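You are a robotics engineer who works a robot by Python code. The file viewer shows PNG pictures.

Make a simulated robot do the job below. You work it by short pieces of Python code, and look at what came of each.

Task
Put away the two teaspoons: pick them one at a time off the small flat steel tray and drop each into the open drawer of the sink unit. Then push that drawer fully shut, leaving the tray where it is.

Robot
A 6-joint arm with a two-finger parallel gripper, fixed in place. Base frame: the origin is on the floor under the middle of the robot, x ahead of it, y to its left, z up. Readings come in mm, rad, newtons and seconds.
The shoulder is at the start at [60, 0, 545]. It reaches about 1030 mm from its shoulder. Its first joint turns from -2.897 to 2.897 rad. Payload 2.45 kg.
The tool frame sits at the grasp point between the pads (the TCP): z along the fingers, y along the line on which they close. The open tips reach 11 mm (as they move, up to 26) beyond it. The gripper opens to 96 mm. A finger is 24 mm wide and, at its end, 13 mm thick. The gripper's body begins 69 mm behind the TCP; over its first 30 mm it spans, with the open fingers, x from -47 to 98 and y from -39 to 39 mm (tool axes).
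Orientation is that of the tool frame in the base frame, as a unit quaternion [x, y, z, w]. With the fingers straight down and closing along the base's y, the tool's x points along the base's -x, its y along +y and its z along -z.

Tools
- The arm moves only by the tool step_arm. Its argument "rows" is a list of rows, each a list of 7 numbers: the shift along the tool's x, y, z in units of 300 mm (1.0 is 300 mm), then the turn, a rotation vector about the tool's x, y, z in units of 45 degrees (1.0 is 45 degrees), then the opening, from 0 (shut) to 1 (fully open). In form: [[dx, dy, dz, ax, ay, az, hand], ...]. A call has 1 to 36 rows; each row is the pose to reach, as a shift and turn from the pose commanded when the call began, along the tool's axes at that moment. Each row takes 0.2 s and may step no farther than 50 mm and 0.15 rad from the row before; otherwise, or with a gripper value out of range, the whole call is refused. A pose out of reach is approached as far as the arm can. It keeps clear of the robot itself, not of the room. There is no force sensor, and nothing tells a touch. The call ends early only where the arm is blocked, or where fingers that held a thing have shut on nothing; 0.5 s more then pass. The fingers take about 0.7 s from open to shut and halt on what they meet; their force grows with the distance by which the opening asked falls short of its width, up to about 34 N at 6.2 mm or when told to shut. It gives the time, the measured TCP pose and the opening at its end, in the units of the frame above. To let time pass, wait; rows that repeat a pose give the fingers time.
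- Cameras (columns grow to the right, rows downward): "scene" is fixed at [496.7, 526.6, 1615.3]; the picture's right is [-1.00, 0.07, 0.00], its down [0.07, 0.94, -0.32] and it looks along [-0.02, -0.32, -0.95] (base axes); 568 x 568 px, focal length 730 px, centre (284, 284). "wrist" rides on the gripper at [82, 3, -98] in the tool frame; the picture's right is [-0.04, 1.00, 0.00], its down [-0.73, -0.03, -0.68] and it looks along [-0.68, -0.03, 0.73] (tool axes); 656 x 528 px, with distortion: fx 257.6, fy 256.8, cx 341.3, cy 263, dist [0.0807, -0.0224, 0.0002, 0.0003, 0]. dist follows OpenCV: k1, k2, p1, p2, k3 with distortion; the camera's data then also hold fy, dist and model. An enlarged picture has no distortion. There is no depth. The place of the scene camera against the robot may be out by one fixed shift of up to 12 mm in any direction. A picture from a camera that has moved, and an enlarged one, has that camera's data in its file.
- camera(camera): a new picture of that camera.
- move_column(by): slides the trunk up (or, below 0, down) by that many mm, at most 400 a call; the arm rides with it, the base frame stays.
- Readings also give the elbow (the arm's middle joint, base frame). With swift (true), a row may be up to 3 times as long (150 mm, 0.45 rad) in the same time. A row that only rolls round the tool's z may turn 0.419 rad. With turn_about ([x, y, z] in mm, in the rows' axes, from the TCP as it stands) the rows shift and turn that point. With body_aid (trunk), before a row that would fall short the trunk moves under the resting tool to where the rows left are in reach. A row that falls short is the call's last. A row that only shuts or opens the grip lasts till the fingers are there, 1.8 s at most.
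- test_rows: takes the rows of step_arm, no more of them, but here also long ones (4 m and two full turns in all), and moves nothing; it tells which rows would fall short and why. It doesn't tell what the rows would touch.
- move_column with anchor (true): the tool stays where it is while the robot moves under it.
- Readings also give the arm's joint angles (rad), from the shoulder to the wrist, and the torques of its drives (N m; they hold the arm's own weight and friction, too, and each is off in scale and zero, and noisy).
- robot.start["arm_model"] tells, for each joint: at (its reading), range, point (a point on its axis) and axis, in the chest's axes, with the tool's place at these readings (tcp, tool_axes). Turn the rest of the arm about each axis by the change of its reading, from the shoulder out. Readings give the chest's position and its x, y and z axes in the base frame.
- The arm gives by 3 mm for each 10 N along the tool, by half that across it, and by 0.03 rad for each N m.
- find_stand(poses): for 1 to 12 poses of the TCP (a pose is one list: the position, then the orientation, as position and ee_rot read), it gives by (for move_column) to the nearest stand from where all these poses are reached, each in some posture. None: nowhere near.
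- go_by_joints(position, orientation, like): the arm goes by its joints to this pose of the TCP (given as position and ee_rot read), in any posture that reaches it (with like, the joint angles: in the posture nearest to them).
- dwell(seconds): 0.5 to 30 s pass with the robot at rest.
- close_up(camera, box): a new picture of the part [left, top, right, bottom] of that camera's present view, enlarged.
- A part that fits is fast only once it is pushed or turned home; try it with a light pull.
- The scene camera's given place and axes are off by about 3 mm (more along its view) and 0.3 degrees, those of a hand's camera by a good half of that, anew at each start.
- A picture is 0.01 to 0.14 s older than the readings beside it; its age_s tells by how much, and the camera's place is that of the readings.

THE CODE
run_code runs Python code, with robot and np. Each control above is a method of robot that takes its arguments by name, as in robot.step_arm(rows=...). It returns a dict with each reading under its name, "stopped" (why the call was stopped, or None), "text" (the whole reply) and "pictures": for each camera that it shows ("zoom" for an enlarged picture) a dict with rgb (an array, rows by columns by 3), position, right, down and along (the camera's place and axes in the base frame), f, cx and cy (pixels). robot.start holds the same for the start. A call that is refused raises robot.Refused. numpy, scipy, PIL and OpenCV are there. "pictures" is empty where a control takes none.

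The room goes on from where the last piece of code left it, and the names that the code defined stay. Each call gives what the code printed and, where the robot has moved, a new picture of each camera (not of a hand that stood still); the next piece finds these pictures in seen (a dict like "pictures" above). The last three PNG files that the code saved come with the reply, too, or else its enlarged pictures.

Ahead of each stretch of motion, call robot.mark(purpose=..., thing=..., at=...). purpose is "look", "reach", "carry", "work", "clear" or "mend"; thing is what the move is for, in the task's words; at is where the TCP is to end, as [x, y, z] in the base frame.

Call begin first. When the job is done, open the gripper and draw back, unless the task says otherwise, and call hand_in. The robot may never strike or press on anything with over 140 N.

Request:
begin()

```text
The code runs in /workdir/runs/start0.
clock: 0.0
position: [443.6, 103.2, 806.3]
ee_rot: [0.0, 1.0, 0.0, 0.0]
gripper_width: 96.1
joint angles: [-0.262, -0.056, 0.0, 1.557, 0.0, 1.641, 0.26]
joint torques: [0.01, -11.07, -0.58, -10.66, 0.12, -0.15, -0.08]
elbow: [77.3, 4.6, 963.3]
trunk travel left (down, up): [-80.0, 70.0]
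chest position: [0.3, 0.1, 546.0]
chest axes: [[1.0, 0.0004, 0.0], [-0.0004, 1.0, -0.0001], [0.0, 0.0001, 1.0]]
at 0 s; pictures: scene, wrist
```

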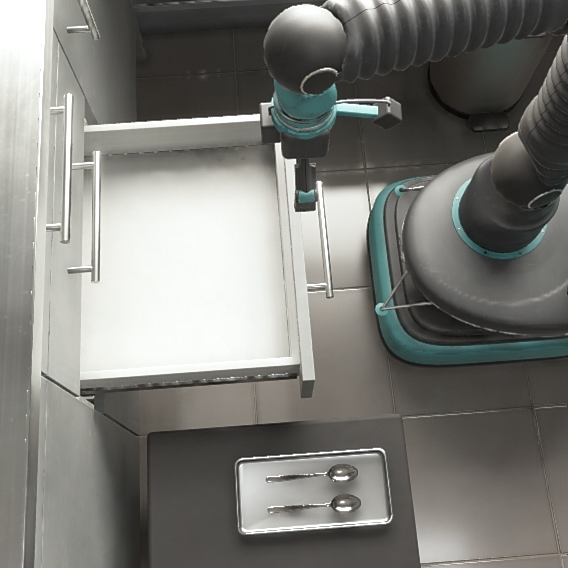

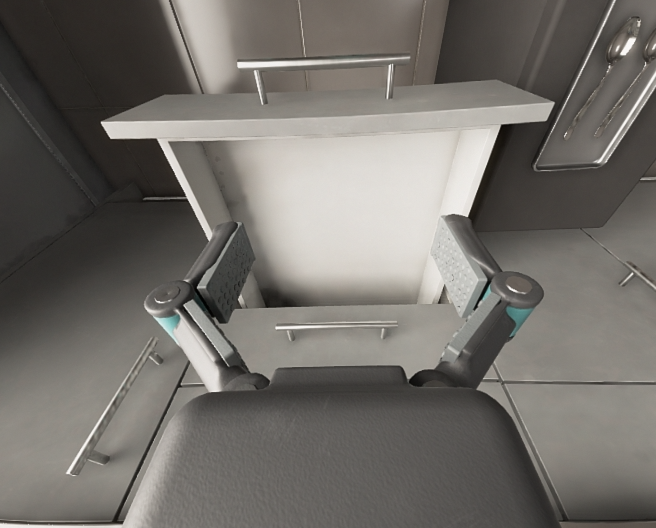

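```python
s=robot.start
for k,v in s.items():
    if k!='pictures': print(k,v)
for k,p in s['pictures'].items():
    print(k,{a:b for a,b in p.items() if a!='rgb'})
from PIL import Image
z1=robot.close_up(camera='scene',box=[220,410,410,568])['pictures']['zoom']
z2=robot.close_up(camera='wrist',box=[496,0,656,190])['pictures']['zoom']
for z in (z1,z2): print({a:b for a,b in z.items() if a!='rgb'}, z['rgb'].shape)
```

```text
stopped None
text clock: 0.0
position: [443.6, 103.2, 806.3]
ee_rot: [0.0, 1.0, 0.0, 0.0]
gripper_width: 96.1
joint angles: [-0.262, -0.056, 0.0, 1.557, 0.0, 1.641, 0.26]
joint torques: [0.01, -11.07, -0.58, -10.66, 0.12, -0.15, -0.08]
elbow: [77.3, 4.6, 963.3]
trunk travel left (down, up): [-80.0, 70.0]
chest position: [0.3, 0.1, 546.0]
chest axes: [[1.0, 0.0004, 0.0], [-0.0004, 1.0, -0.0001], [0.0, 0.0001, 1.0]]
clock 0.0
position [443.6, 103.2, 806.3]
ee_rot [0.0, 1.0, 0.0, 0.0]
gripper_width 96.1
joint angles [-0.262, -0.056, 0.0, 1.557, 0.0, 1.641, 0.26]
joint torques [0.01, -11.07, -0.58, -10.66, 0.12, -0.15, -0.08]
elbow [77.3, 4.6, 963.3]
trunk travel left (down, up) [-80.0, 70.0]
chest position [0.3, 0.1, 546.0]
chest axes [[1.0, 0.0004, 0.0], [-0.0004, 1.0, -0.0001], [0.0, 0.0001, 1.0]]
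arm_model {'at': [-0.2611, -0.0555, 0.0, 1.55736, 0.0, 1.63974, 0.26075], 'range': [[-2.86234, 2.86234], [-1.46608, 2.05949], [0.0, 0.0], [0.03491, 2.56563], [-2.86234, 2.86234], [-2.00713, 2.00713], [-3.00197, 3.00197]], 'point': [[60.0, 0.0, -174.9], [60.0, -0.1, 0.1], [53.3, -1.9, 124.7], [76.3, 4.3, 417.7], [192.1, 35.2, 466.1], [443.7, 102.4, 484.1], [443.7, 102.4, 414.1]], 'axis': [[0.0, 0.0001, -1.0], [-0.2581, 0.9661, 0.0001], [0.0, 0.0, 0.0], [-0.2581, 0.9661, 0.0001], [0.9638, 0.2575, 0.069], [-0.2581, 0.9661, 0.0], [0.0, 0.0, -1.0]], 'slides': [False, False, False, False, False, False, False], 'tcp': [443.7, 102.4, 262.5], 'tool_axes': [[-1.0, -0.0004, 0.0], [-0.0004, 1.0, 0.0], [0.0, 0.0, -1.0]]}
scene {'position': array([ 496.7,  526.6, 1615.3]), 'right': array([-0.9972,  0.0744,  0.    ]), 'down': array([ 0.0705,  0.945 , -0.3192]), 'along': array([-0.0238, -0.3183, -0.9477]), 'f': 730.3, 'cx': 284.0, 'cy': 284.0, 'age_s': 0.066}
wrist {'position': array([362.8, 106.4, 904.4]), 'right': array([3.950e-02, 9.992e-01, 1.000e-04]), 'down': array([ 0.7332, -0.029 ,  0.6794]), 'along': array([ 0.6789, -0.0267, -0.7338]), 'f': 257.6, 'cx': 341.3, 'cy': 263.0, 'fy': 256.8, 'dist': array([ 0.0807, -0.0224,  0.0002,  0.0003,  0.    ]), 'model': 'radial', 'age_s': 0.033}
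{'position': array([ 496.7,  526.6, 1615.3]), 'right': array([-0.9972,  0.0744,  0.    ]), 'down': array([ 0.0705,  0.945 , -0.3192]), 'along': array([-0.0238, -0.3183, -0.9477]), 'f': 2183.1, 'cx': 191.3, 'cy': -281.0, 'age_s': 0.066} (568, 568, 3)
{'position': array([362.8, 106.4, 904.4]), 'right': array([3.950e-02, 9.992e-01, 1.000e-04]), 'down': array([ 0.7332, -0.029 ,  0.6794]), 'along': array([ 0.6789, -0.0267, -0.7338]), 'f': 758.6, 'cx': -302.1, 'cy': 729.2, 'age_s': 0.033} (527, 656, 3)
at 0 s; pictures: 002_zoom.png, 003_zoom.png
```

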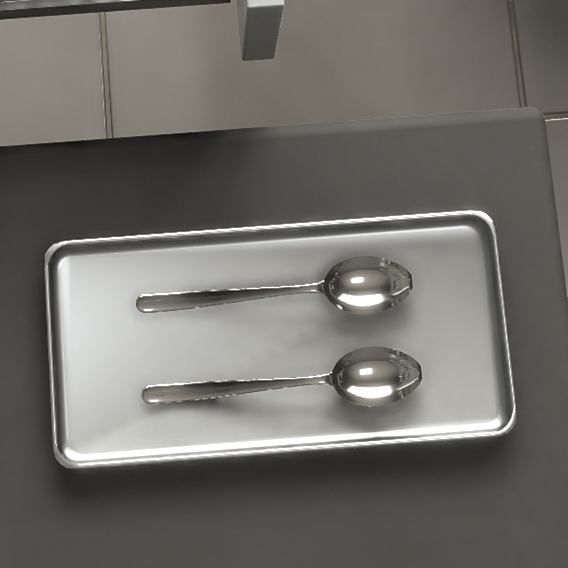

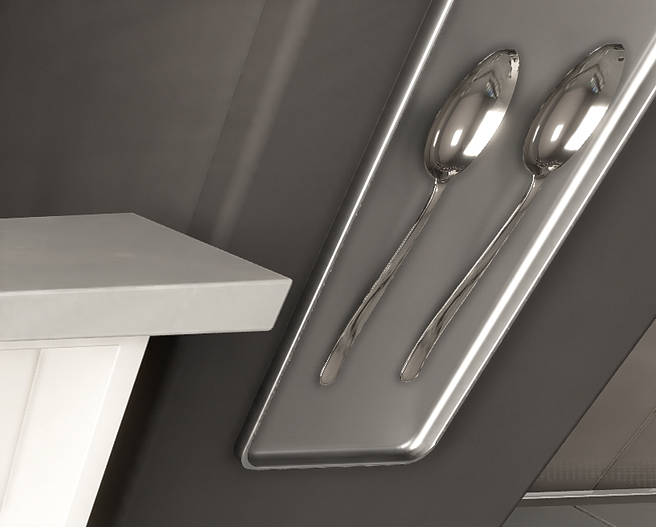

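```python
import cv2
from scipy.spatial.transform import Rotation as Rot
def ray(p,u,v):
    if 'dist' in p:
        K=np.array([[p['f'],0,p['cx']],[0,p['fy'],p['cy']],[0,0,1.]])
        x,y=cv2.undistortPoints(np.array([[[u,v]]],float),K,np.array(p['dist']))[0,0]
    else:
        x=(u-p['cx'])/p['f'];y=(v-p['cy'])/p['f']
    d=x*np.array(p['right'])+y*np.array(p['down'])+np.array(p['along'])
    return np.array(p['position'],float),d/np.linalg.norm(d)
def tri(*obs):
    A=np.zeros((3,3));b=np.zeros(3);rs=[ray(*o) for o in obs]
    for o,d in rs:
        M=np.eye(3)-np.outer(d,d);A+=M;b+=M@o
    X=np.linalg.solve(A,b)
    return X.round(1),[round(float(np.linalg.norm(np.cross(X-o,d))),1) for o,d in rs]
def onz(p,u,v,z):
    o,d=ray(p,u,v);return (o+d*(z-o[2])/d[2]).round(1)
def proj(p,X):
    d=np.array(X,float)-p['position'];x=d@p['right']/(d@p['along']);y=d@p['down']/(d@p['along'])
    if 'dist' in p:
        k1,k2,p1,p2,k3=p['dist'];r=x*x+y*y;g=1+k1*r+k2*r*r+k3*r**3
        x,y=x*g+2*p1*x*y+p2*(r+2*x*x),y*g+p1*(r+2*y*y)+2*p2*x*y
        return np.array([p['f']*x+p['cx'],p['fy']*y+p['cy']])
    return np.array([p['f']*x+p['cx'],p['f']*y+p['cy']])
S0=s['pictures']['scene'];W0=s['pictures']['wrist']
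for n,a,b in [('end1',(137,303),(324,384)),('end2',(142,396),(405,381)),('neck1',(324,287),(440,181)),('neck2',(332,378),(535,177)),('tip1',(413,284),(513,50)),('tip2',(422,374),(620,44)),('trayc1',(49,247),(241,467)),('trayc2',(60,464),(425,458)),('front top corner',(283,5),(293,279))]:
    print(n,tri((z1,*a),(z2,*b)))
z3=robot.close_up(camera='scene',box=[230,160,370,300])['pictures']['zoom']
z4=robot.close_up(camera='scene',box=[230,270,370,410])['pictures']['zoom']
z5=robot.close_up(camera='wrist',box=[210,20,450,160])['pictures']['zoom']
```

```text
end1 (array([520.8, 450.7, 462.8]), [2.1, 2.1])
end2 (array([521.4, 496.1, 461.3]), [2.2, 2.2])
neck1 (array([426.3, 450.5, 471.7]), [3.0, 3.0])
neck2 (array([426.5, 494.9, 470.4]), [3.1, 3.1])
tip1 (array([381. , 452.7, 472.1]), [2.8, 2.8])
tip2 (array([381. , 496.7, 472. ]), [2.6, 2.6])
trayc1 (array([563.8, 419.9, 470.9]), [2.3, 2.3])
trayc2 (array([563.5, 525.7, 470. ]), [1.6, 1.6])
front top corner (array([439.2, 326.3, 582.2]), [1.5, 1.5])
at 0 s; pictures: 004_zoom.png, 005_zoom.png, 006_zoom.png
```

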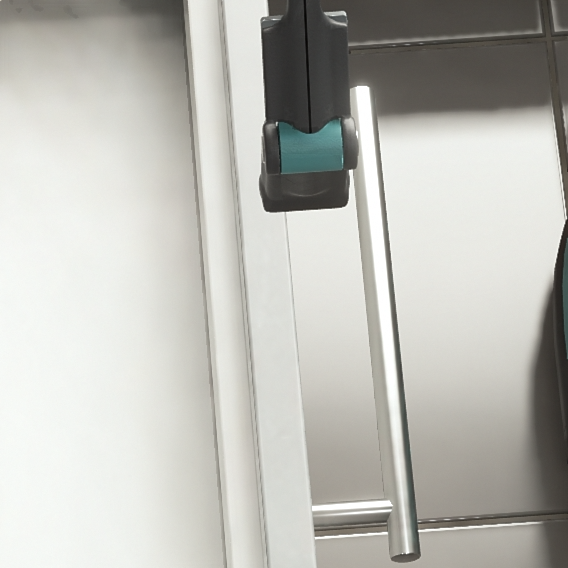

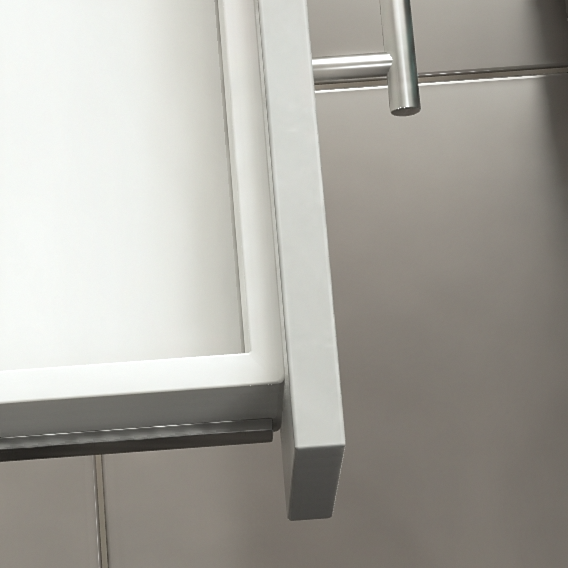

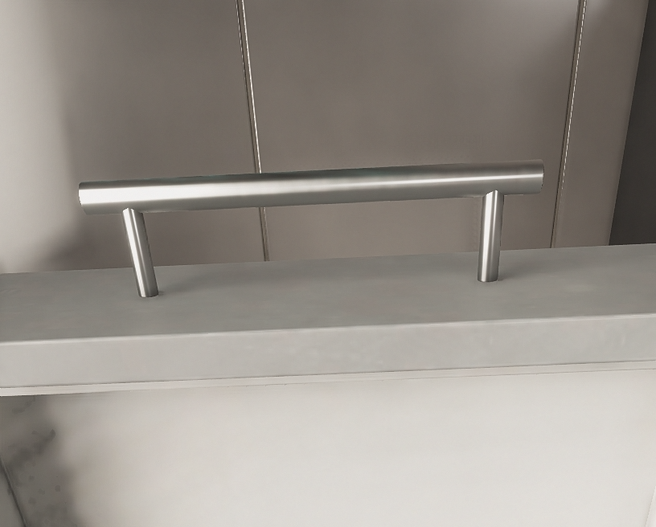

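```python
for n,a,b in [('ftop',(z4,344,445),(z2,293,279)),('btop',(z4,295,448),(z2,272,329)),('fbot',(z4,332,517),(z2,133,213)),('hL',(z3,404,557),(z5,542,176)),('hR',(z3,360,88),(z5,81,198)),
 ('upper handle L',(S0,96,281),(W0,398,324)),('upper handle R',(S0,97,151),(W0,275,327)),('box corner',(z4,283,380),(z2,149,336)),('table corner',(S0,148,433),(W0,470,231)),('front R top',(S0,262,104),(W0,102,122))]:
    print(n,tri(a,b))
for uv in [(80,372),(84,127),(81,395),(285,360),(280,143),(42,375),(55,40),(30,300)]:
    print(uv,[onz(S0,*uv,z) for z in (470,560,580,720,870)])
z6=robot.close_up(camera='scene',box=[0,230,200,430])['pictures']['zoom']
z7=robot.close_up(camera='scene',box=[0,30,200,230])['pictures']['zoom']
z8=robot.close_up(camera='wrist',box=[150,110,520,400])['pictures']['zoom']
```

```text
ftop (array([439.1, 326.3, 582.3]), [1.6, 1.6])
btop (array([456.3, 326.2, 582.8]), [1.4, 1.4])
fbot (array([439.1, 327. , 440. ]), [2.5, 2.5])
hL (array([400.5, 184.2, 516. ]), [1.6, 1.6])
hR (array([399.8, -10.5, 531.7]), [0.6, 0.6])
upper handle L (array([730.5, 183.8, 660.3]), [1.7, 1.7])
upper handle R (array([731.6, -19.7, 659.3]), [1.0, 1.0])
box corner (array([460.9, 294.5, 557.5]), [5.2, 5.2])
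table corner (array([700. , 365.9, 450.8]), [0.8, 0.8])
front R top (array([ 471.8, -211.5,  488.5]), [20.1, 20.1])
(80, 372) [array([802.4, 265. , 470. ]), array([778.4, 285.6, 560. ]), array([773.1, 290.2, 580. ]), array([735.7, 322.1, 720. ]), array([695.7, 356.4, 870. ])]
(84, 127) [array([ 801.7, -179.3,  470. ]), array([ 777.8, -123.8,  560. ]), array([ 772.4, -111.5,  580. ]), array([735.2, -25.2, 720. ]), array([695.2,  67.2, 870. ])]
(81, 395) [array([800.3, 302. , 470. ]), array([776.5, 319.7, 560. ]), array([771.2, 323.6, 580. ]), array([734.1, 351. , 720. ]), array([694.3, 380.5, 870. ])]
(285, 360) [array([475.9, 269.9, 470. ]), array([477.5, 290.1, 560. ]), array([477.9, 294.6, 580. ]), array([480.4, 325.9, 720. ]), array([483.2, 359.6, 870. ])]
(280, 143) [array([ 455.4, -121.2,  470. ]), array([458.6, -70.3, 560. ]), array([459.4, -59. , 580. ]), array([464.4,  20.2, 720. ]), array([469.8, 105.1, 870. ])]
(42, 375) [array([862.5, 265.4, 470. ]), array([833.8, 285.9, 560. ]), array([827.4, 290.5, 580. ]), array([782.7, 322.4, 720. ]), array([734.8, 356.6, 870. ])]
(55, 40) [array([ 858. , -368.6,  470. ]), array([ 829.6, -298.2,  560. ]), array([ 823.3, -282.6,  580. ]), array([ 779.2, -173.2,  720. ]), array([731.8, -55.9, 870. ])]
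(30, 300) [array([886.1, 138.5, 470. ]), array([855.5, 169. , 560. ]), array([848.7, 175.8, 580. ]), array([801.1, 223.3, 720. ]), array([750.1, 274.1, 870. ])]
at 0 s; pictures: 007_zoom.png, 008_zoom.png, 009_zoom.png
```

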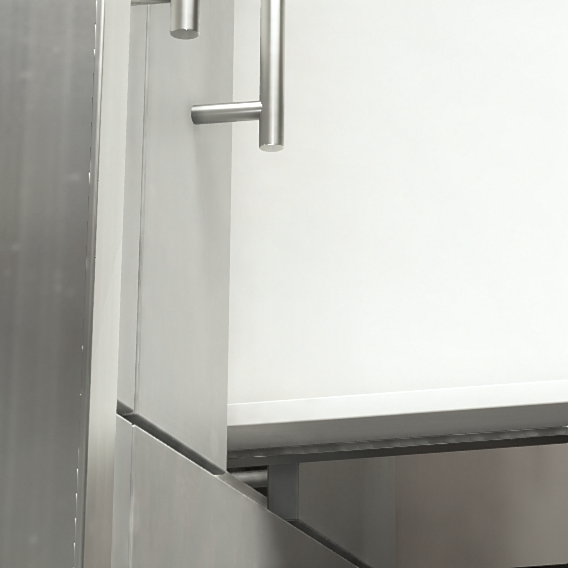

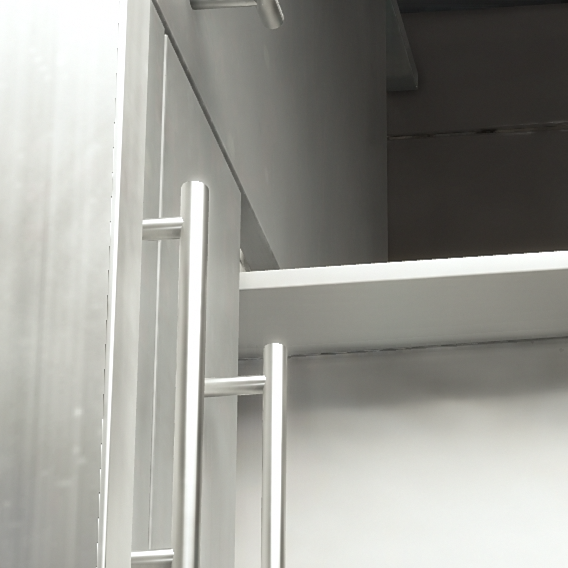

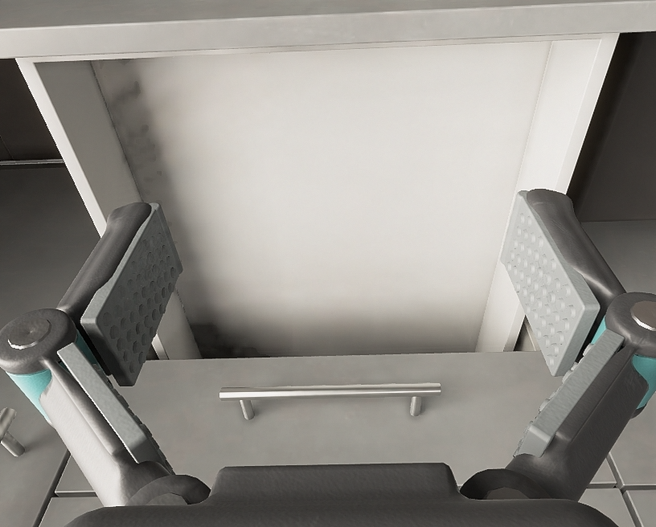

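```python
def line_x(o1,o2):
    # y,z of a line parallel to x seen in two pictures
    (a,d),(b,e)=ray(*o1),ray(*o2)
    t=np.linalg.solve(np.array([d[1:],-e[1:]]).T,b[1:]-a[1:])
    return (a+t[0]*d)[1:].round(1)
print('floor edge R',line_x((z7,400,348),(z8,108,110)),'wall top R inner',line_x((z7,400,280),(z8,62,125)))
cmdP=np.array(s['position'],float);cmdR=Rot.from_quat(s['ee_rot']);cmdG=1.0
R0=Rot.from_quat([0,1,0,0])
def to_rows(poses):
    rows=[]
    for P,R,g in poses:
        d=cmdR.inv().apply(np.array(P)-cmdP)/300;a=(cmdR.inv()*R).as_rotvec()/(np.pi/4)
        rows.append([float(v) for v in (*d,*a,g)])
    return rows
def plan(pts,R=None,g=None,vmax=44,wmax=0.13,gspan=(0,1),rspan=(0,1),rad=40):
    R=cmdR if R is None else R;g=cmdG if g is None else g
    pts=[cmdP]+[np.array(p,float) for p in pts];C=[pts[0]]
    for i in range(1,len(pts)-1):
        a,b,c=pts[i-1:i+2];la,lc=np.linalg.norm(a-b),np.linalg.norm(c-b)
        p=b+(a-b)/la*min(rad,la*.5);q=b+(c-b)/lc*min(rad,lc*.5)
        C+=[(1-t)**2*p+2*t*(1-t)*b+t*t*q for t in np.linspace(0,1,15)]
    C=np.array(C+[pts[-1]]);L=np.r_[0,np.cumsum(np.linalg.norm(np.diff(C,axis=0),axis=1))]
    rv=(cmdR.inv()*R).as_rotvec()
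    f=lambda u,sp:float(np.clip((u-sp[0])/(sp[1]-sp[0]),0,1))
    for n in range(2,37):
        w=np.minimum(1,np.minimum(np.arange(n)+.6,n-np.arange(n)-.6)/2.5);U=np.cumsum(w)/w.sum()
        dr=np.diff([0]+[f(u,rspan) for u in U]).max()*np.linalg.norm(rv)
        if (w/w.sum()).max()*L[-1]<=vmax and dr<=wmax:break
    return [(np.array([np.interp(u*L[-1],L,C[:,k]) for k in range(3)]),cmdR*Rot.from_rotvec(rv*f(u,rspan)),cmdG+(g-cmdG)*f(u,gspan)) for u in U]
def run(poses,**kw):
    global cmdP,cmdR,cmdG,last
    last=robot.step_arm(rows=to_rows(poses),**kw)
    cmdP,cmdR,cmdG=poses[-1];cmdP=np.array(cmdP,float)
    print(last['text'],'\nstopped',last['stopped'],'cmd',cmdP.round(1))
    return last
ps=plan([[448,451,600],[448,451,545]],g=24/96,gspan=(0.1,0.8),rad=60)
print(len(ps),robot.test_rows(rows=to_rows(ps))['text'])
print(robot.find_stand(poses=[[448,451,478,0,1,0,0],[448,496,478,0,1,0,0],[580,150,500,0,1,0,0]])['text'])
robot.mark(purpose='reach',thing='first teaspoon',at=[448,451,545])
r=run(ps)
```

```text
floor edge R [-95.8 513.9] wall top R inner [-174.4  460.5]
13 every row is in reach
by: 0.0
clock: 3.0
position: [449.3, 451.7, 547.7]
ee_rot: [0.0, 1.0, 0.001, -0.002]
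gripper_width: 23.9
joint angles: [-0.859, 0.487, 0.0, 1.517, 0.003, 1.138, 0.857]
joint torques: [0.23, -23.01, -0.6, -10.55, 0.23, -0.27, -0.1]
elbow: [211.8, 174.1, 893.4]
joints allow a turn about the tool's z of: [2.094, -3.84]
trunk travel left (down, up): [-80.0, 70.0]
chest position: [0.3, 0.2, 546.0]
chest axes: [[1.0, 0.0, -0.0001], [0.0, 1.0, -0.0003], [0.0, 0.0003, 1.0]] 
stopped None cmd [448. 451. 545.]
at 3 s; pictures: scene, wrist
```

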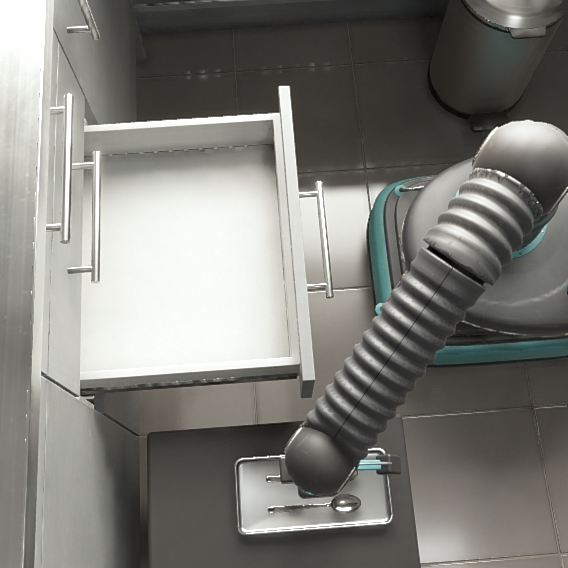

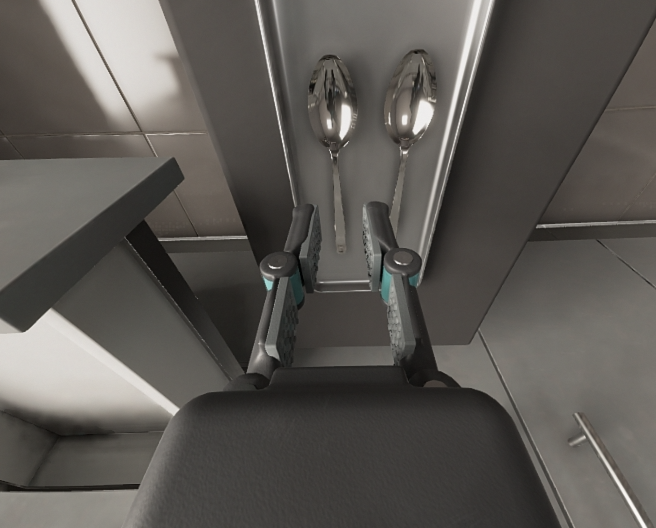

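```python
W1=seen['wrist'];S1=seen['scene']
a1=robot.close_up(camera='wrist',box=[270,35,470,195])['pictures']['zoom']
a2=robot.close_up(camera='wrist',box=[260,140,460,300])['pictures']['zoom']
print({a:b for a,b in a1.items() if a!='rgb'})
```

```text
{'position': array([366.4, 455.3, 644.8]), 'right': array([0.0412, 0.9992, 0.0014]), 'down': array([ 0.7355, -0.0312,  0.6768]), 'along': array([ 0.6763, -0.0268, -0.7362]), 'f': 860.5, 'cx': 235.6, 'cy': 740.1, 'age_s': 0.033}
at 3 s; pictures: 014_zoom.png, 015_zoom.png
```

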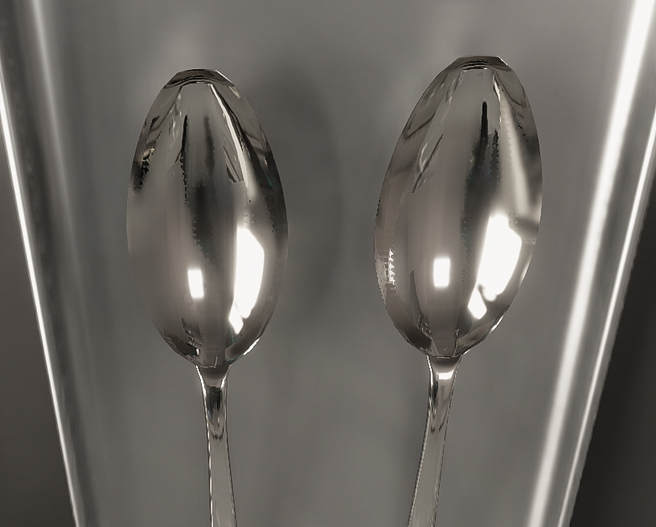

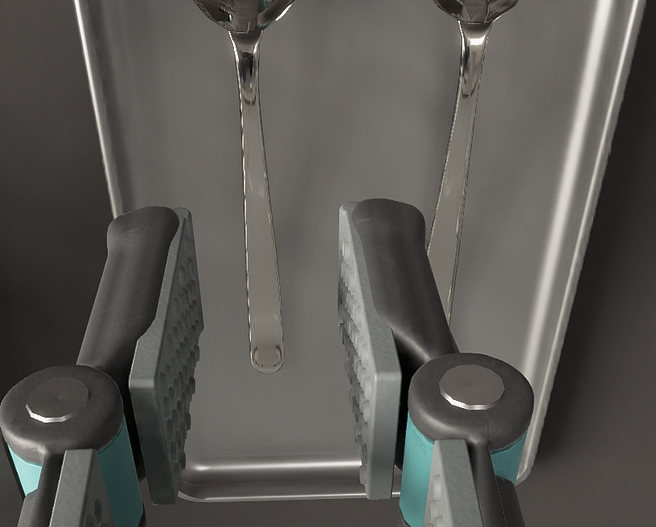

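```python
for n,a,b in [('end1',(a2,267,373),(z2,325,386)),('neck1',(a1,213,367),(z2,440,181)),('neck2',(a1,444,358),(z2,535,177)),('tip1',(a1,198,70),(z2,508,49)),('tip2',(a1,478,57),(z2,614,43)),('table corner',(W1,470,344),(W0,470,231)),('table corner2',(W1,470,344),(W0,602,227)),('fbot',(W1,174,157),(z2,133,213)),('btop',(W1,24,332),(z2,272,329))]:
    print(n,tri(a,b))
# finger tips in the tool frame
Rm=Rot.from_quat(last['ee_rot']);Pm=np.array(last['position'])
def toolray(p,u,v,Pm,Rm):
    o,d=ray(p,u,v);return Rm.inv().apply(o-Pm),Rm.inv().apply(d)
for (l,rr) in [((190,210),(339,206)),((203,326),(339,322))]:
    o,d=toolray(a2,*l,Pm,Rm);o,e=toolray(a2,*rr,Pm,Rm)
    for zt in (20,23,26,29):
        print(zt,(o+d*(zt-o[2])/d[2]).round(1),(o+e*(zt-o[2])/e[2]).round(1))
# profile of handle 1 from the first wrist view
def ony(p,u,v,y):
    o,d=ray(p,u,v);return (o+d*(y-o[1])/d[1]).round(1)
for uv in [(440,181),(436,197),(426,214),(410,240),(392,268),(372,300),(350,335),(335,362),(326,382)]:
    print(uv,ony(z2,*uv,448))
print('rim near',line_x((a1,40,290),(z2,370,158)),'rim far',line_x((a1,622,330),(z2,545,272)))
Image.fromarray(z2['rgb']).crop((290,140,590,410)).resize((1200,1080),Image.LANCZOS).save('c.png')
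```

```text
end1 (array([522.6, 449.4, 463.6]), [1.2, 1.2])
neck1 (array([427.7, 449. , 471.9]), [1.4, 1.4])
neck2 (array([428.6, 494.5, 469.1]), [1.2, 1.2])
tip1 (array([381.8, 449.1, 472.7]), [1.5, 1.5])
tip2 (array([381.8, 493.4, 471.6]), [1.3, 1.3])
table corner (array([721.7, 509.3, 420.8]), [115.6, 115.6])
table corner2 (array([702.9, 619.5, 452.3]), [0.3, 0.3])
fbot (array([440.2, 325.5, 440.8]), [1.2, 1.2])
btop (array([456.7, 325.1, 582.8]), [1.0, 1.0])
20 [ 16.2 -11.   20. ] [16.  11.8 20. ]
23 [ 14.5 -11.4  23. ] [14.2 12.1 23. ]
26 [ 12.8 -11.8  26. ] [12.5 12.3 26. ]
29 [ 11.1 -12.2  29. ] [10.8 12.5 29. ]
20 [ -6.2 -11.1  20. ] [-6.3 12.2 20. ]
23 [ -8.5 -11.5  23. ] [-8.6 12.4 23. ]
26 [-10.8 -11.9  26. ] [-10.9  12.6  26. ]
29 [-13.1 -12.2  29. ] [-13.2  12.8  29. ]
(440, 181) [428.8 448.  473.9]
(436, 197) [434.6 448.  476.3]
(426, 214) [441.3 448.  475.6]
(410, 240) [452.1 448.  474. ]
(392, 268) [464.4 448.  471.6]
(372, 300) [479.2 448.  469.2]
(350, 335) [496.6 448.  466.3]
(335, 362) [510.4 448.  465.2]
(326, 382) [520.6 448.  465.9]
rim near [416.3 466. ] rim far [527.9 469. ]
at 3 s; pictures: c.png
```

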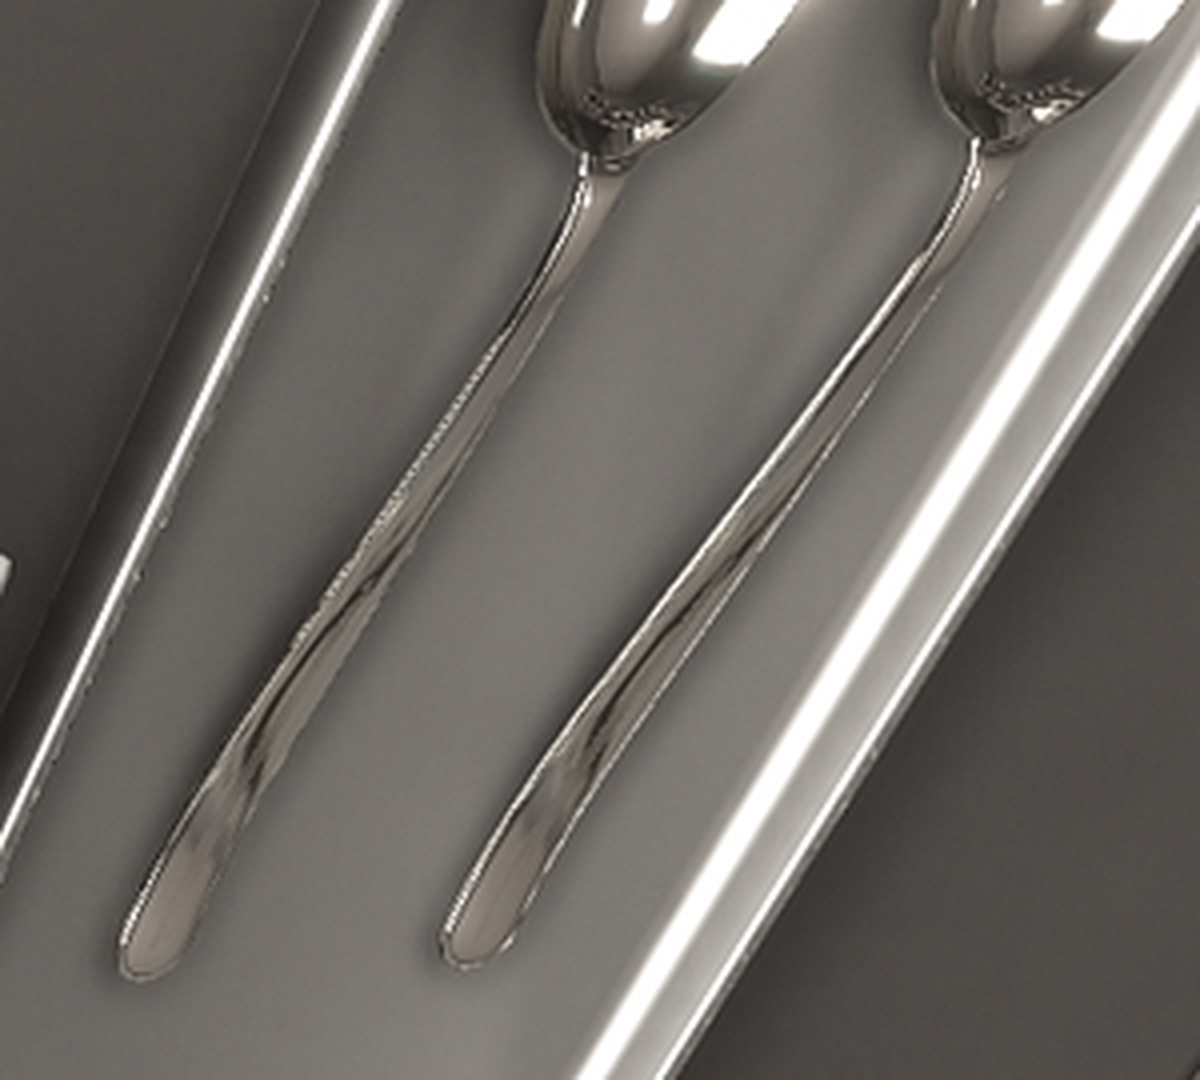

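```python
print(Rm.inv().apply(onz(a2,250,115,472)-Pm),onz(a2,250,115,472),onz(a2,464,110,471))
robot.mark(purpose='reach',thing='first teaspoon',at=[447,448.5,487])
r=run(plan([[447,448.3,486.5]],vmax=22))
a3=robot.close_up(camera='wrist',box=[250,140,470,330])['pictures']['zoom']
```

```text
[ 5.99716351 -3.25141824 75.71824291] [443.  448.6 472. ] [444.2 493.5 471. ]
clock: 4.2
position: [446.1, 446.7, 490.5]
ee_rot: [0.0, 1.0, 0.002, -0.002]
gripper_width: 23.9
joint angles: [-0.857, 0.531, 0.0, 1.606, 0.003, 1.005, 0.855]
joint torques: [0.11, -18.61, -0.5, -8.42, 0.06, -0.77, -0.1]
elbow: [216.5, 185.3, 883.2]
joints allow a turn about the tool's z of: [2.094, -3.84]
trunk travel left (down, up): [-80.0, 70.0]
chest position: [0.2, 0.0, 546.2]
chest axes: [[1.0, 0.0001, 0.0002], [-0.0001, 1.0, 0.0], [-0.0002, 0.0, 1.0]] 
stopped None cmd [447.  448.3 486.5]
at 4 s; pictures: scene, wrist, 017_zoom.png
```

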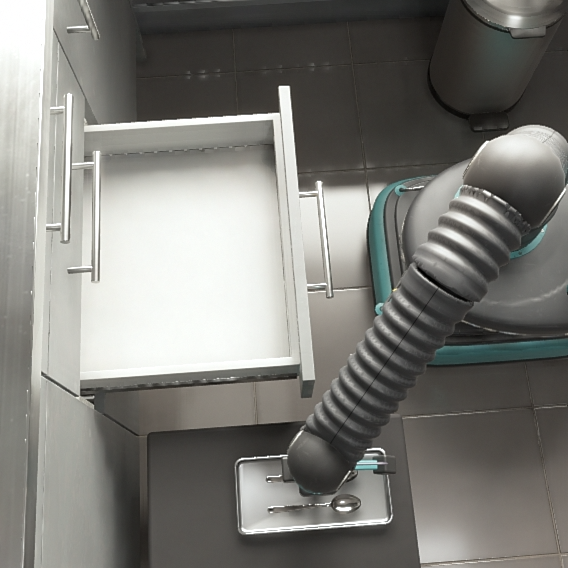

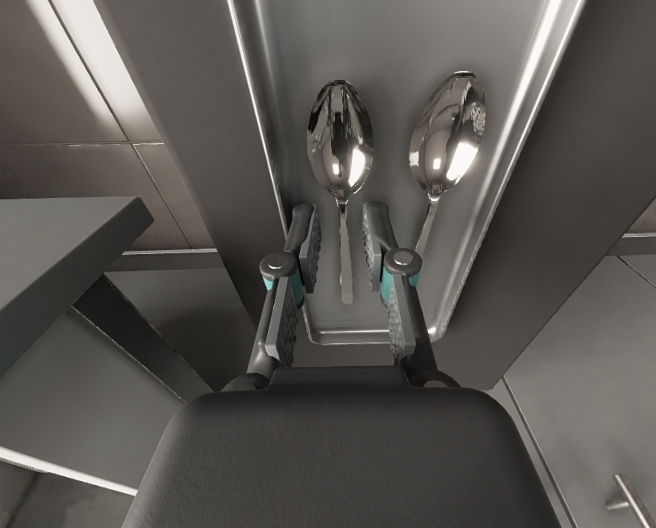

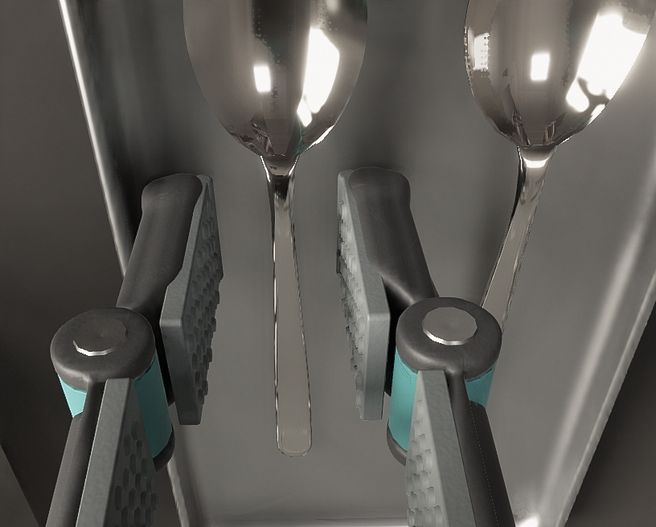

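```python
W2=seen['wrist'];Rm2=Rot.from_quat(last['ee_rot']);Pm2=np.array(last['position'])
print(a3['position'],a3['along'])
for n,a,b in [('end1',(a2,267,373),(a3,294,456)),('neck1',(a1,213,367),(a3,280,157)),('neck2',(a1,444,358),(a3,537,147)),('tip1',(a1,198,70),(W2,337,80)),('tip2',(a1,478,57),(W2,464,71)),('end1b',(z2,325,386),(a3,294,456)),('neck1b',(z2,440,181),(a3,280,157))]:
    X,e=tri(a,b);print(n,X,e,Rm2.inv().apply(X-Pm2).round(1))
```

```text
[364.6 449.7 587.3] [ 0.6756 -0.0259 -0.7368]
end1 [521.6 448.4 463.2] [0.5, 0.5] [-75.6   1.6  27. ]
neck1 [425.6 448.3 474. ] [0.4, 0.4] [20.4  1.5 16.6]
neck2 [426.9 493.4 471.1] [0.4, 0.4] [19.1 46.6 19.7]
tip1 [380.7 448.4 470.3] [0.6, 0.6] [65.3  1.6 20.5]
tip2 [381.  494.1 467.9] [0.1, 0.1] [65.  47.3 23. ]
end1b [522.5 448.7 463.9] [1.3, 1.3] [-76.5   1.9  26.3]
neck1b [427.9 448.4 472.2] [1.3, 1.3] [18.1  1.6 18.4]
at 4 s; pictures: none, as the robot has not moved
```

```python
r=run([(cmdP,cmdR,0.0)])
if r['gripper_width']>0.8:
    robot.mark(purpose='carry',thing='first teaspoon',at=[460,440,600])
    r=run(plan([[447,448.3,540],[460,440,600]],vmax=32))
a4=robot.close_up(camera='wrist',box=[190,60,510,330])['pictures']['zoom']
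```

```text
clock: 5.8
position: [447.2, 448.3, 490.3]
ee_rot: [0.0, 1.0, 0.001, 0.0]
gripper_width: 6.6
joint angles: [-0.857, 0.532, 0.0, 1.604, 0.0, 1.005, 0.859]
joint torques: [0.35, -20.01, -0.69, -8.0, 0.21, -0.54, -0.04]
elbow: [222.6, 186.9, 883.7]
joints allow a turn about the tool's z of: [2.094, -3.84]
trunk travel left (down, up): [-80.0, 70.0]
chest position: [0.2, 0.1, 546.0]
chest axes: [[1.0, 0.0, 0.0001], [0.0, 1.0, -0.0001], [-0.0001, 0.0001, 1.0]] 
stopped None cmd [447.  448.3 486.5]
clock: 7.7
position: [458.4, 439.7, 600.1]
ee_rot: [0.0, 1.0, 0.001, 0.0]
gripper_width: 6.6
joint angles: [-0.833, 0.447, 0.0, 1.438, 0.0, 1.257, 0.834]
joint torques: [0.62, -21.8, -0.61, -11.01, 0.08, -0.05, -0.1]
elbow: [206.1, 159.3, 902.1]
joints allow a turn about the tool's z of: [2.094, -3.84]
trunk travel left (down, up): [-80.0, 70.0]
chest position: [0.4, 0.2, 546.0]
chest axes: [[1.0, 0.0, -0.0001], [0.0, 1.0, -0.0003], [0.0001, 0.0003, 1.0]] 
stopped None cmd [460. 440. 600.]
at 8 s; pictures: scene, wrist, 021_zoom.png
```

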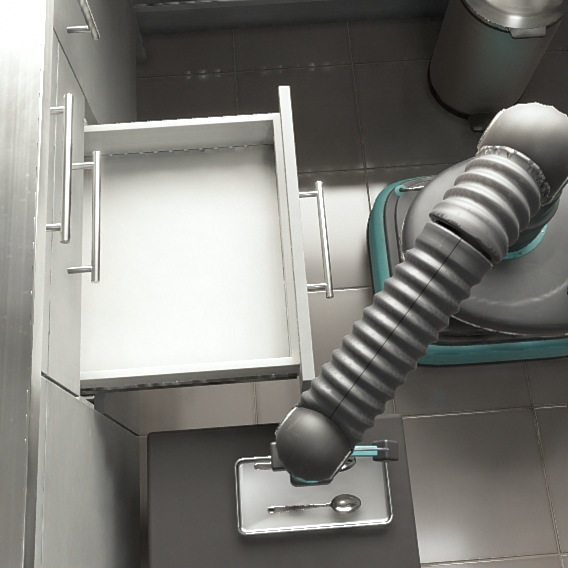

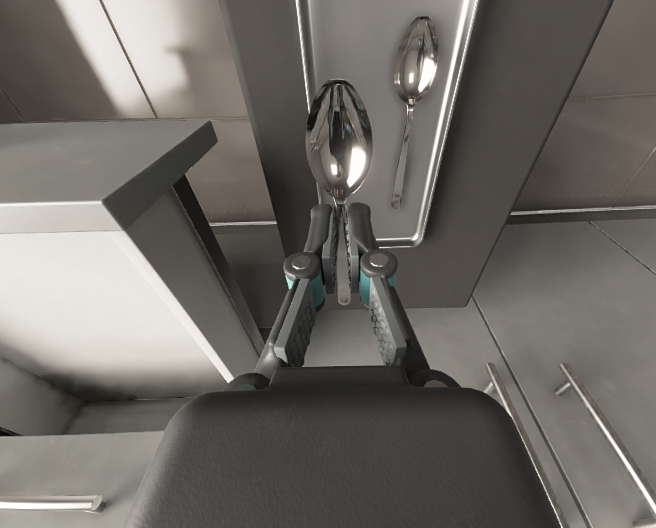

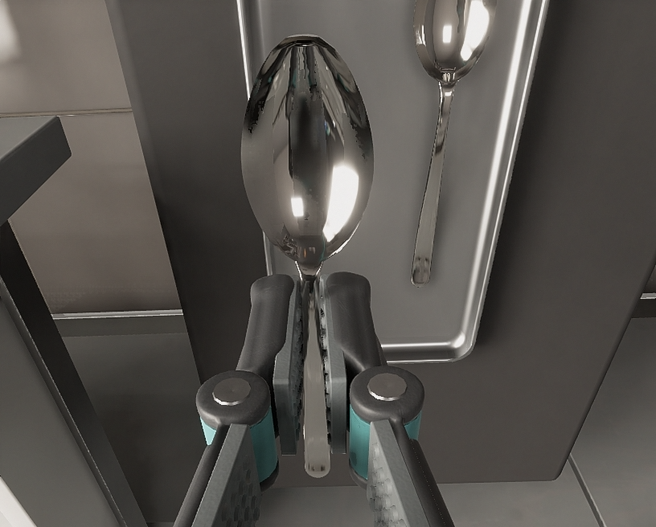

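```python
W3=seen['wrist']
b1=robot.close_up(camera='scene',box=[220,75,340,215])['pictures']['zoom']
print('floor back corner',tri((W1,57,435),(W3,83,402)))
for y in (-110,-115,-120):print(y,ony(z7,400,348,y),ony(z7,400,280,y),ony(z8,108,110,y))
for y in (275,280,285):print(y,ony(z8,537,110,y))
print('floor edge R',line_x((z7,400,348),(W3,30,378)),line_x((z7,400,348),(W1,20,419)))
print('wall top L outer',line_x((z4,150,389),(z8,593,120)))
```

```text
floor back corner (array([ 940.9, -106.8,  480.7]), [2.7, 2.7])
-110 [ 697.9 -110.   488.7] [ 683.5 -110.   566.5] [ 534.1 -110.   486.4]
-115 [ 699.5 -115.   479.8] [ 685.  -115.   558.3] [ 538.  -115.   476.7]
-120 [ 701.1 -120.   471. ] [ 686.4 -120.   550.1] [ 542.  -120.   467.1]
275 [544.8 275.  496.9]
280 [550.2 280.  484.8]
285 [555.6 285.  472.7]
floor edge R [-113.2  483.1] [-116.6  476.9]
wall top L outer [295.9 555.3]
at 8 s; pictures: 023_zoom.png
```

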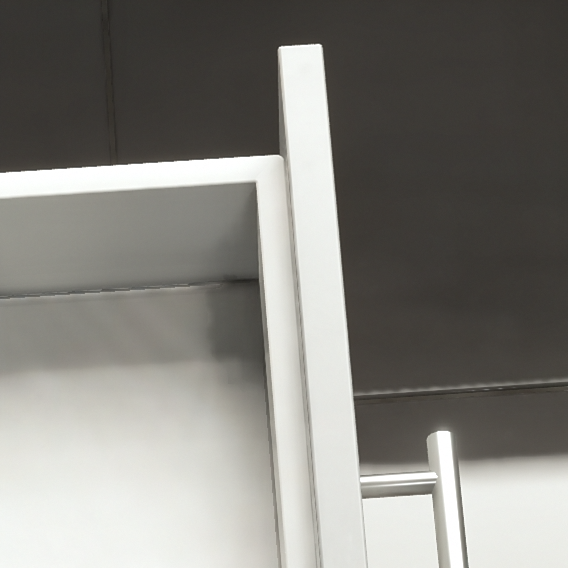

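```python
robot.mark(purpose='carry',thing='first teaspoon',at=[600,115,516])
r=run(plan([[485,400,642],[600,115,632],[600,115,516]],rad=70))
b2=robot.camera(camera='wrist')['pictures']['wrist'];Image.fromarray(b2['rgb']).save('before.png')
if r['stopped'] is None and r['gripper_width']>3:
    robot.mark(purpose='clear',thing='first teaspoon',at=[600,115,516])
    r=run([(cmdP,cmdR,24/96)])
```

```text
clock: 10.7
position: [600.0, 109.6, 513.6]
ee_rot: [0.0, 1.0, 0.001, 0.0]
gripper_width: 6.6
joint angles: [-0.201, 0.419, 0.0, 1.721, 0.0, 1.002, 0.201]
joint torques: [0.9, -20.32, -0.22, -9.66, 0.15, -0.23, -0.09]
elbow: [260.3, 40.0, 909.8]
joints allow a turn about the tool's z of: [2.793, -3.142]
trunk travel left (down, up): [-80.0, 70.0]
chest position: [0.4, 0.1, 546.0]
chest axes: [[1.0, 0.0, -0.0001], [0.0, 1.0, -0.0001], [0.0001, 0.0001, 1.0]] 
stopped None cmd [600. 115. 516.]
clock: 11.4
position: [600.1, 109.6, 513.4]
ee_rot: [0.0, 1.0, 0.001, 0.0]
gripper_width: 24.1
joint angles: [-0.201, 0.419, 0.0, 1.721, 0.0, 1.002, 0.202]
joint torques: [0.29, -20.45, -0.46, -9.87, 0.13, -0.11, -0.05]
elbow: [263.9, 41.0, 908.5]
joints allow a turn about the tool's z of: [2.793, -3.142]
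trunk travel left (down, up): [-80.0, 70.0]
chest position: [0.4, 0.1, 546.0]
chest axes: [[1.0, 0.0, -0.0001], [0.0, 1.0, -0.0001], [0.0001, 0.0001, 1.0]] 
stopped None cmd [600. 115. 516.]
at 12 s; pictures: scene, wrist, before.png
```

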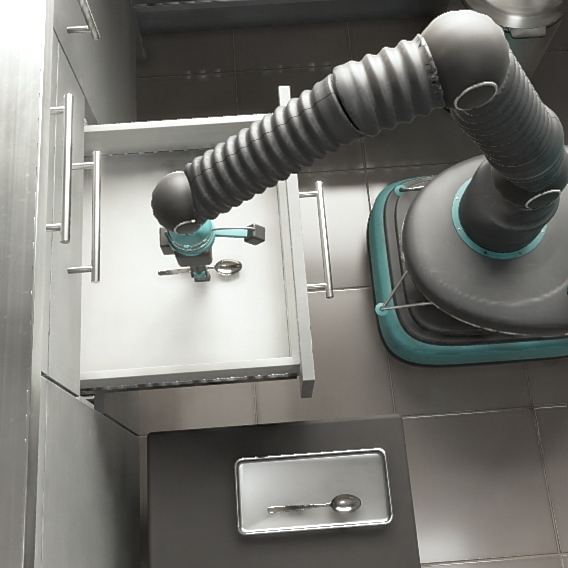

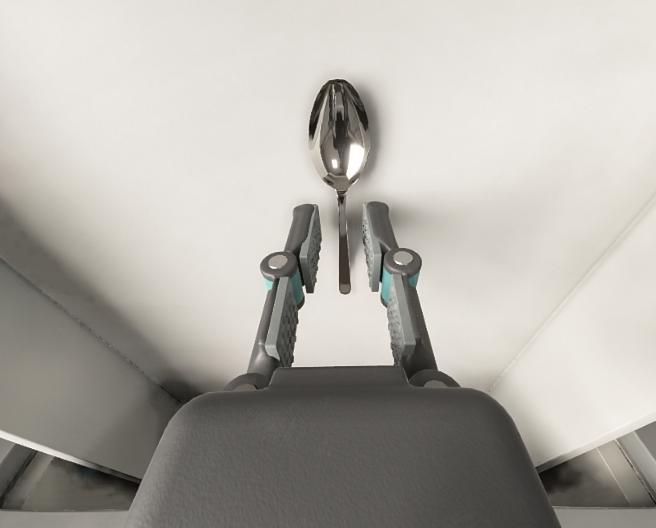

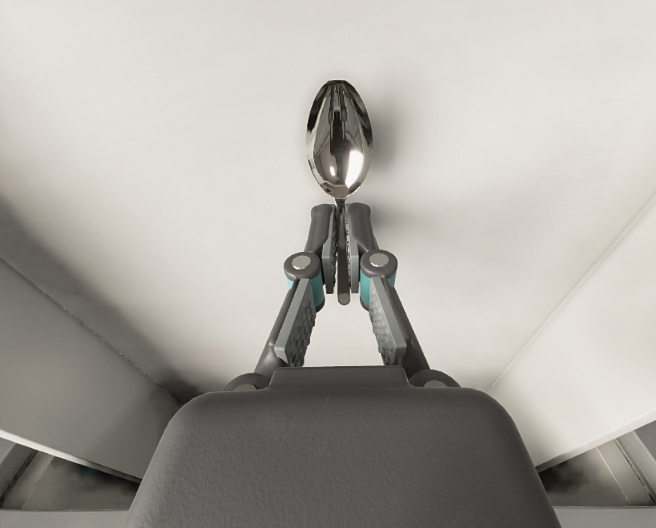

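```python
def sync():
    global cmdP,cmdR
    cmdP=np.array(last['position'],float);cmdR=Rot.from_quat(last['ee_rot'])
sync()
robot.mark(purpose='reach',thing='second teaspoon',at=[447,493,525])
r=run(plan([[600,110,635],[447,493,635],[447,493,525]],R=R0,rad=70))
a5=robot.close_up(camera='wrist',box=[250,140,470,330])['pictures']['zoom']
```

```text
clock: 15.1
position: [446.1, 494.8, 527.0]
ee_rot: [0.0, 1.0, 0.001, 0.0]
gripper_width: 24.1
joint angles: [-0.909, 0.581, 0.0, 1.414, -0.002, 1.147, 0.909]
joint torques: [0.99, -23.29, -0.58, -10.28, 0.24, -0.3, -0.15]
elbow: [221.1, 206.5, 872.6]
joints allow a turn about the tool's z of: [2.094, -3.84]
trunk travel left (down, up): [-80.0, 70.0]
chest position: [0.3, 0.2, 546.0]
chest axes: [[1.0, 0.0, 0.0], [0.0, 1.0, -0.0003], [0.0, 0.0003, 1.0]] 
stopped None cmd [447. 493. 525.]
at 15 s; pictures: scene, wrist, 029_zoom.png
```

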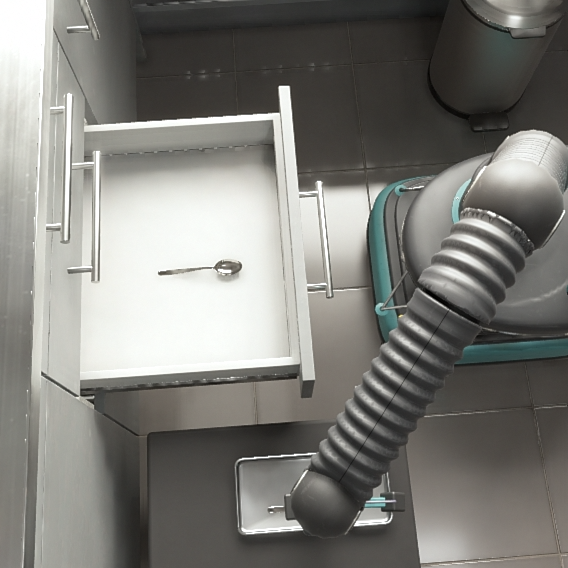

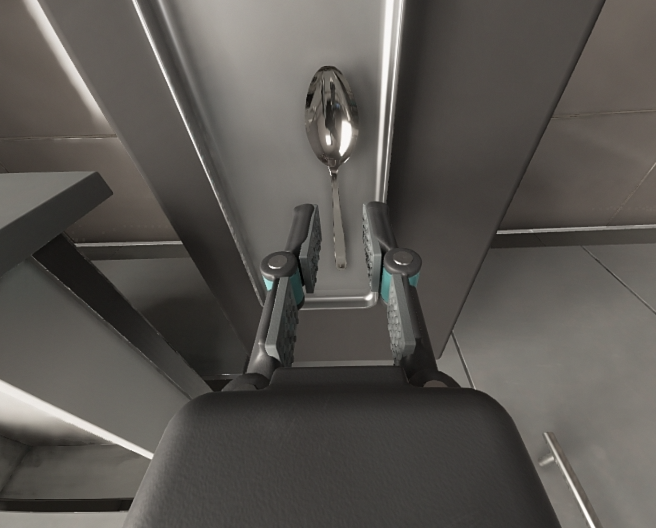

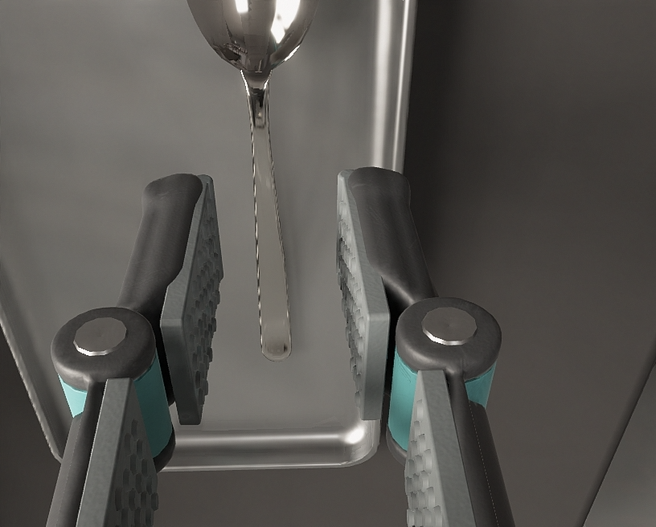

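```python
sync()
h=onz(a5,264,170,472);print(h,onz(a5,256,72,472),onz(a5,276,361,463.5))
robot.mark(purpose='reach',thing='second teaspoon',at=[447,float(h[1]),491])
r=run(plan([[447,h[1]-0.3,491]],vmax=20))
b3=robot.close_up(camera='wrist',box=[250,140,470,330])['pictures']['zoom']
if r['stopped'] is None and r['position'][2]<494:
    r=run([(cmdP,cmdR,0.0)])
```

```text
[450.7 493.2 472. ] [427.2 492.8 472. ] [522.2 493.1 463.5]
clock: 16.2
position: [449.4, 493.9, 489.7]
ee_rot: [0.0, 1.0, 0.001, 0.0]
gripper_width: 24.1
joint angles: [-0.902, 0.614, 0.0, 1.457, 0.0, 1.068, 0.904]
joint torques: [0.64, -24.24, -0.39, -9.26, 0.06, -0.15, -0.09]
elbow: [228.6, 214.8, 860.2]
joints allow a turn about the tool's z of: [2.094, -3.84]
trunk travel left (down, up): [-80.0, 70.0]
chest position: [0.3, 0.2, 546.0]
chest axes: [[1.0, 0.0, 0.0], [0.0, 1.0, -0.0003], [0.0, 0.0003, 1.0]] 
stopped None cmd [447.  492.9 491. ]
clock: 17.3
position: [449.5, 494.2, 489.5]
ee_rot: [0.0, 1.0, 0.001, 0.0]
gripper_width: 6.4
joint angles: [-0.902, 0.616, 0.0, 1.456, 0.0, 1.07, 0.904]
joint torques: [0.16, -24.32, -0.19, -10.15, 0.1, -0.09, -0.09]
elbow: [228.6, 214.8, 860.2]
joints allow a turn about the tool's z of: [2.094, -3.84]
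trunk travel left (down, up): [-80.0, 70.0]
chest position: [0.3, 0.2, 546.0]
chest axes: [[1.0, 0.0, -0.0001], [0.0, 1.0, -0.0003], [0.0001, 0.0003, 1.0]] 
stopped None cmd [447.  492.9 491. ]
at 17 s; pictures: scene, wrist, 032_zoom.png
```

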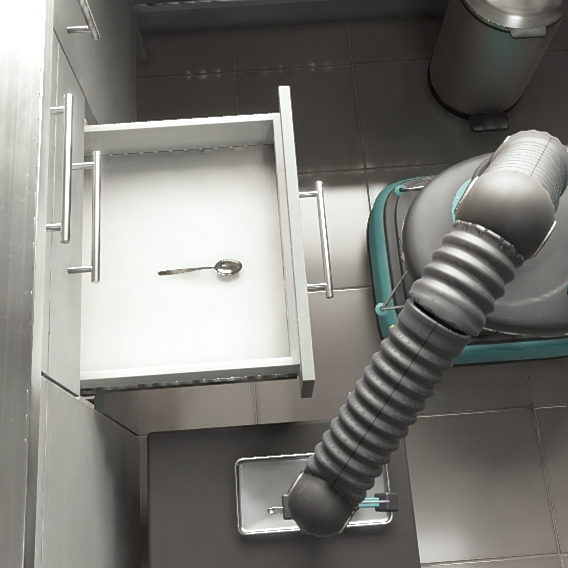

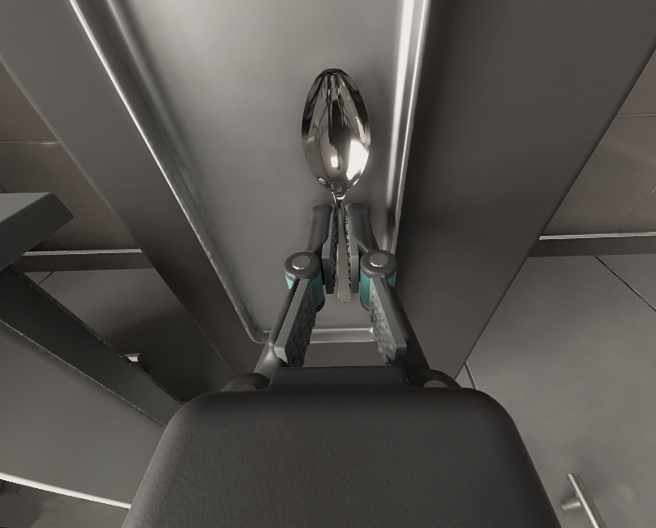

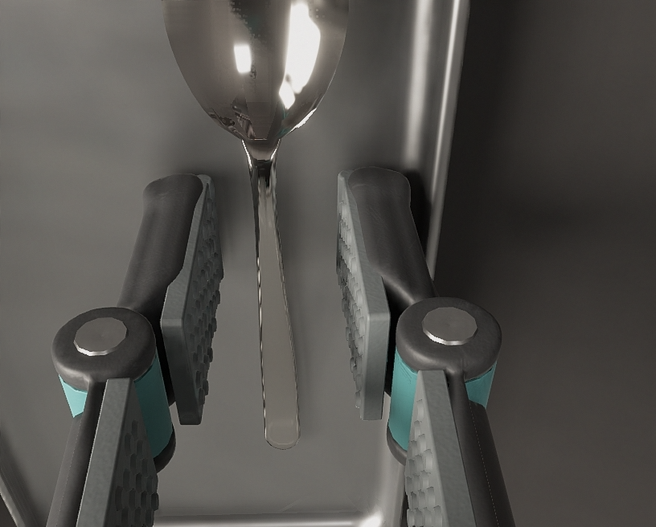

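```python
sync()
robot.mark(purpose='carry',thing='second teaspoon',at=[600,175,515])
r=run(plan([[449.5,494,642],[600,175,636],[600,175,515]],R=R0,rad=70))
if r['stopped'] is None and r['gripper_width']>3:
    robot.mark(purpose='clear',thing='second teaspoon',at=[600,175,515])
    r=run([(cmdP,cmdR,24/96)])
```

```text
clock: 20.9
position: [599.8, 177.2, 519.9]
ee_rot: [0.0, 1.0, -0.002, 0.001]
gripper_width: 6.4
joint angles: [-0.319, 0.452, 0.0, 1.653, -0.005, 1.037, 0.321]
joint torques: [0.38, -21.47, -0.63, -9.95, 0.09, -0.06, -0.06]
elbow: [266.7, 68.9, 902.1]
joints allow a turn about the tool's z of: [2.618, -3.316]
trunk travel left (down, up): [-80.0, 70.0]
chest position: [0.3, 0.1, 546.0]
chest axes: [[1.0, 0.0, -0.0001], [0.0, 1.0, -0.0002], [0.0001, 0.0002, 1.0]] 
stopped None cmd [600. 175. 515.]
clock: 21.6
position: [601.1, 177.1, 519.2]
ee_rot: [0.0, 1.0, -0.002, 0.001]
gripper_width: 23.7
joint angles: [-0.319, 0.452, 0.0, 1.651, -0.005, 1.04, 0.321]
joint torques: [0.7, -21.27, -0.51, -10.19, 0.12, -0.11, -0.03]
elbow: [266.7, 68.9, 902.1]
joints allow a turn about the tool's z of: [2.618, -3.316]
trunk travel left (down, up): [-80.0, 70.0]
chest position: [0.4, 0.1, 546.0]
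chest axes: [[1.0, 0.0, -0.0001], [0.0, 1.0, -0.0002], [0.0001, 0.0002, 1.0]] 
stopped None cmd [600. 175. 515.]
at 22 s; pictures: scene, wrist
```

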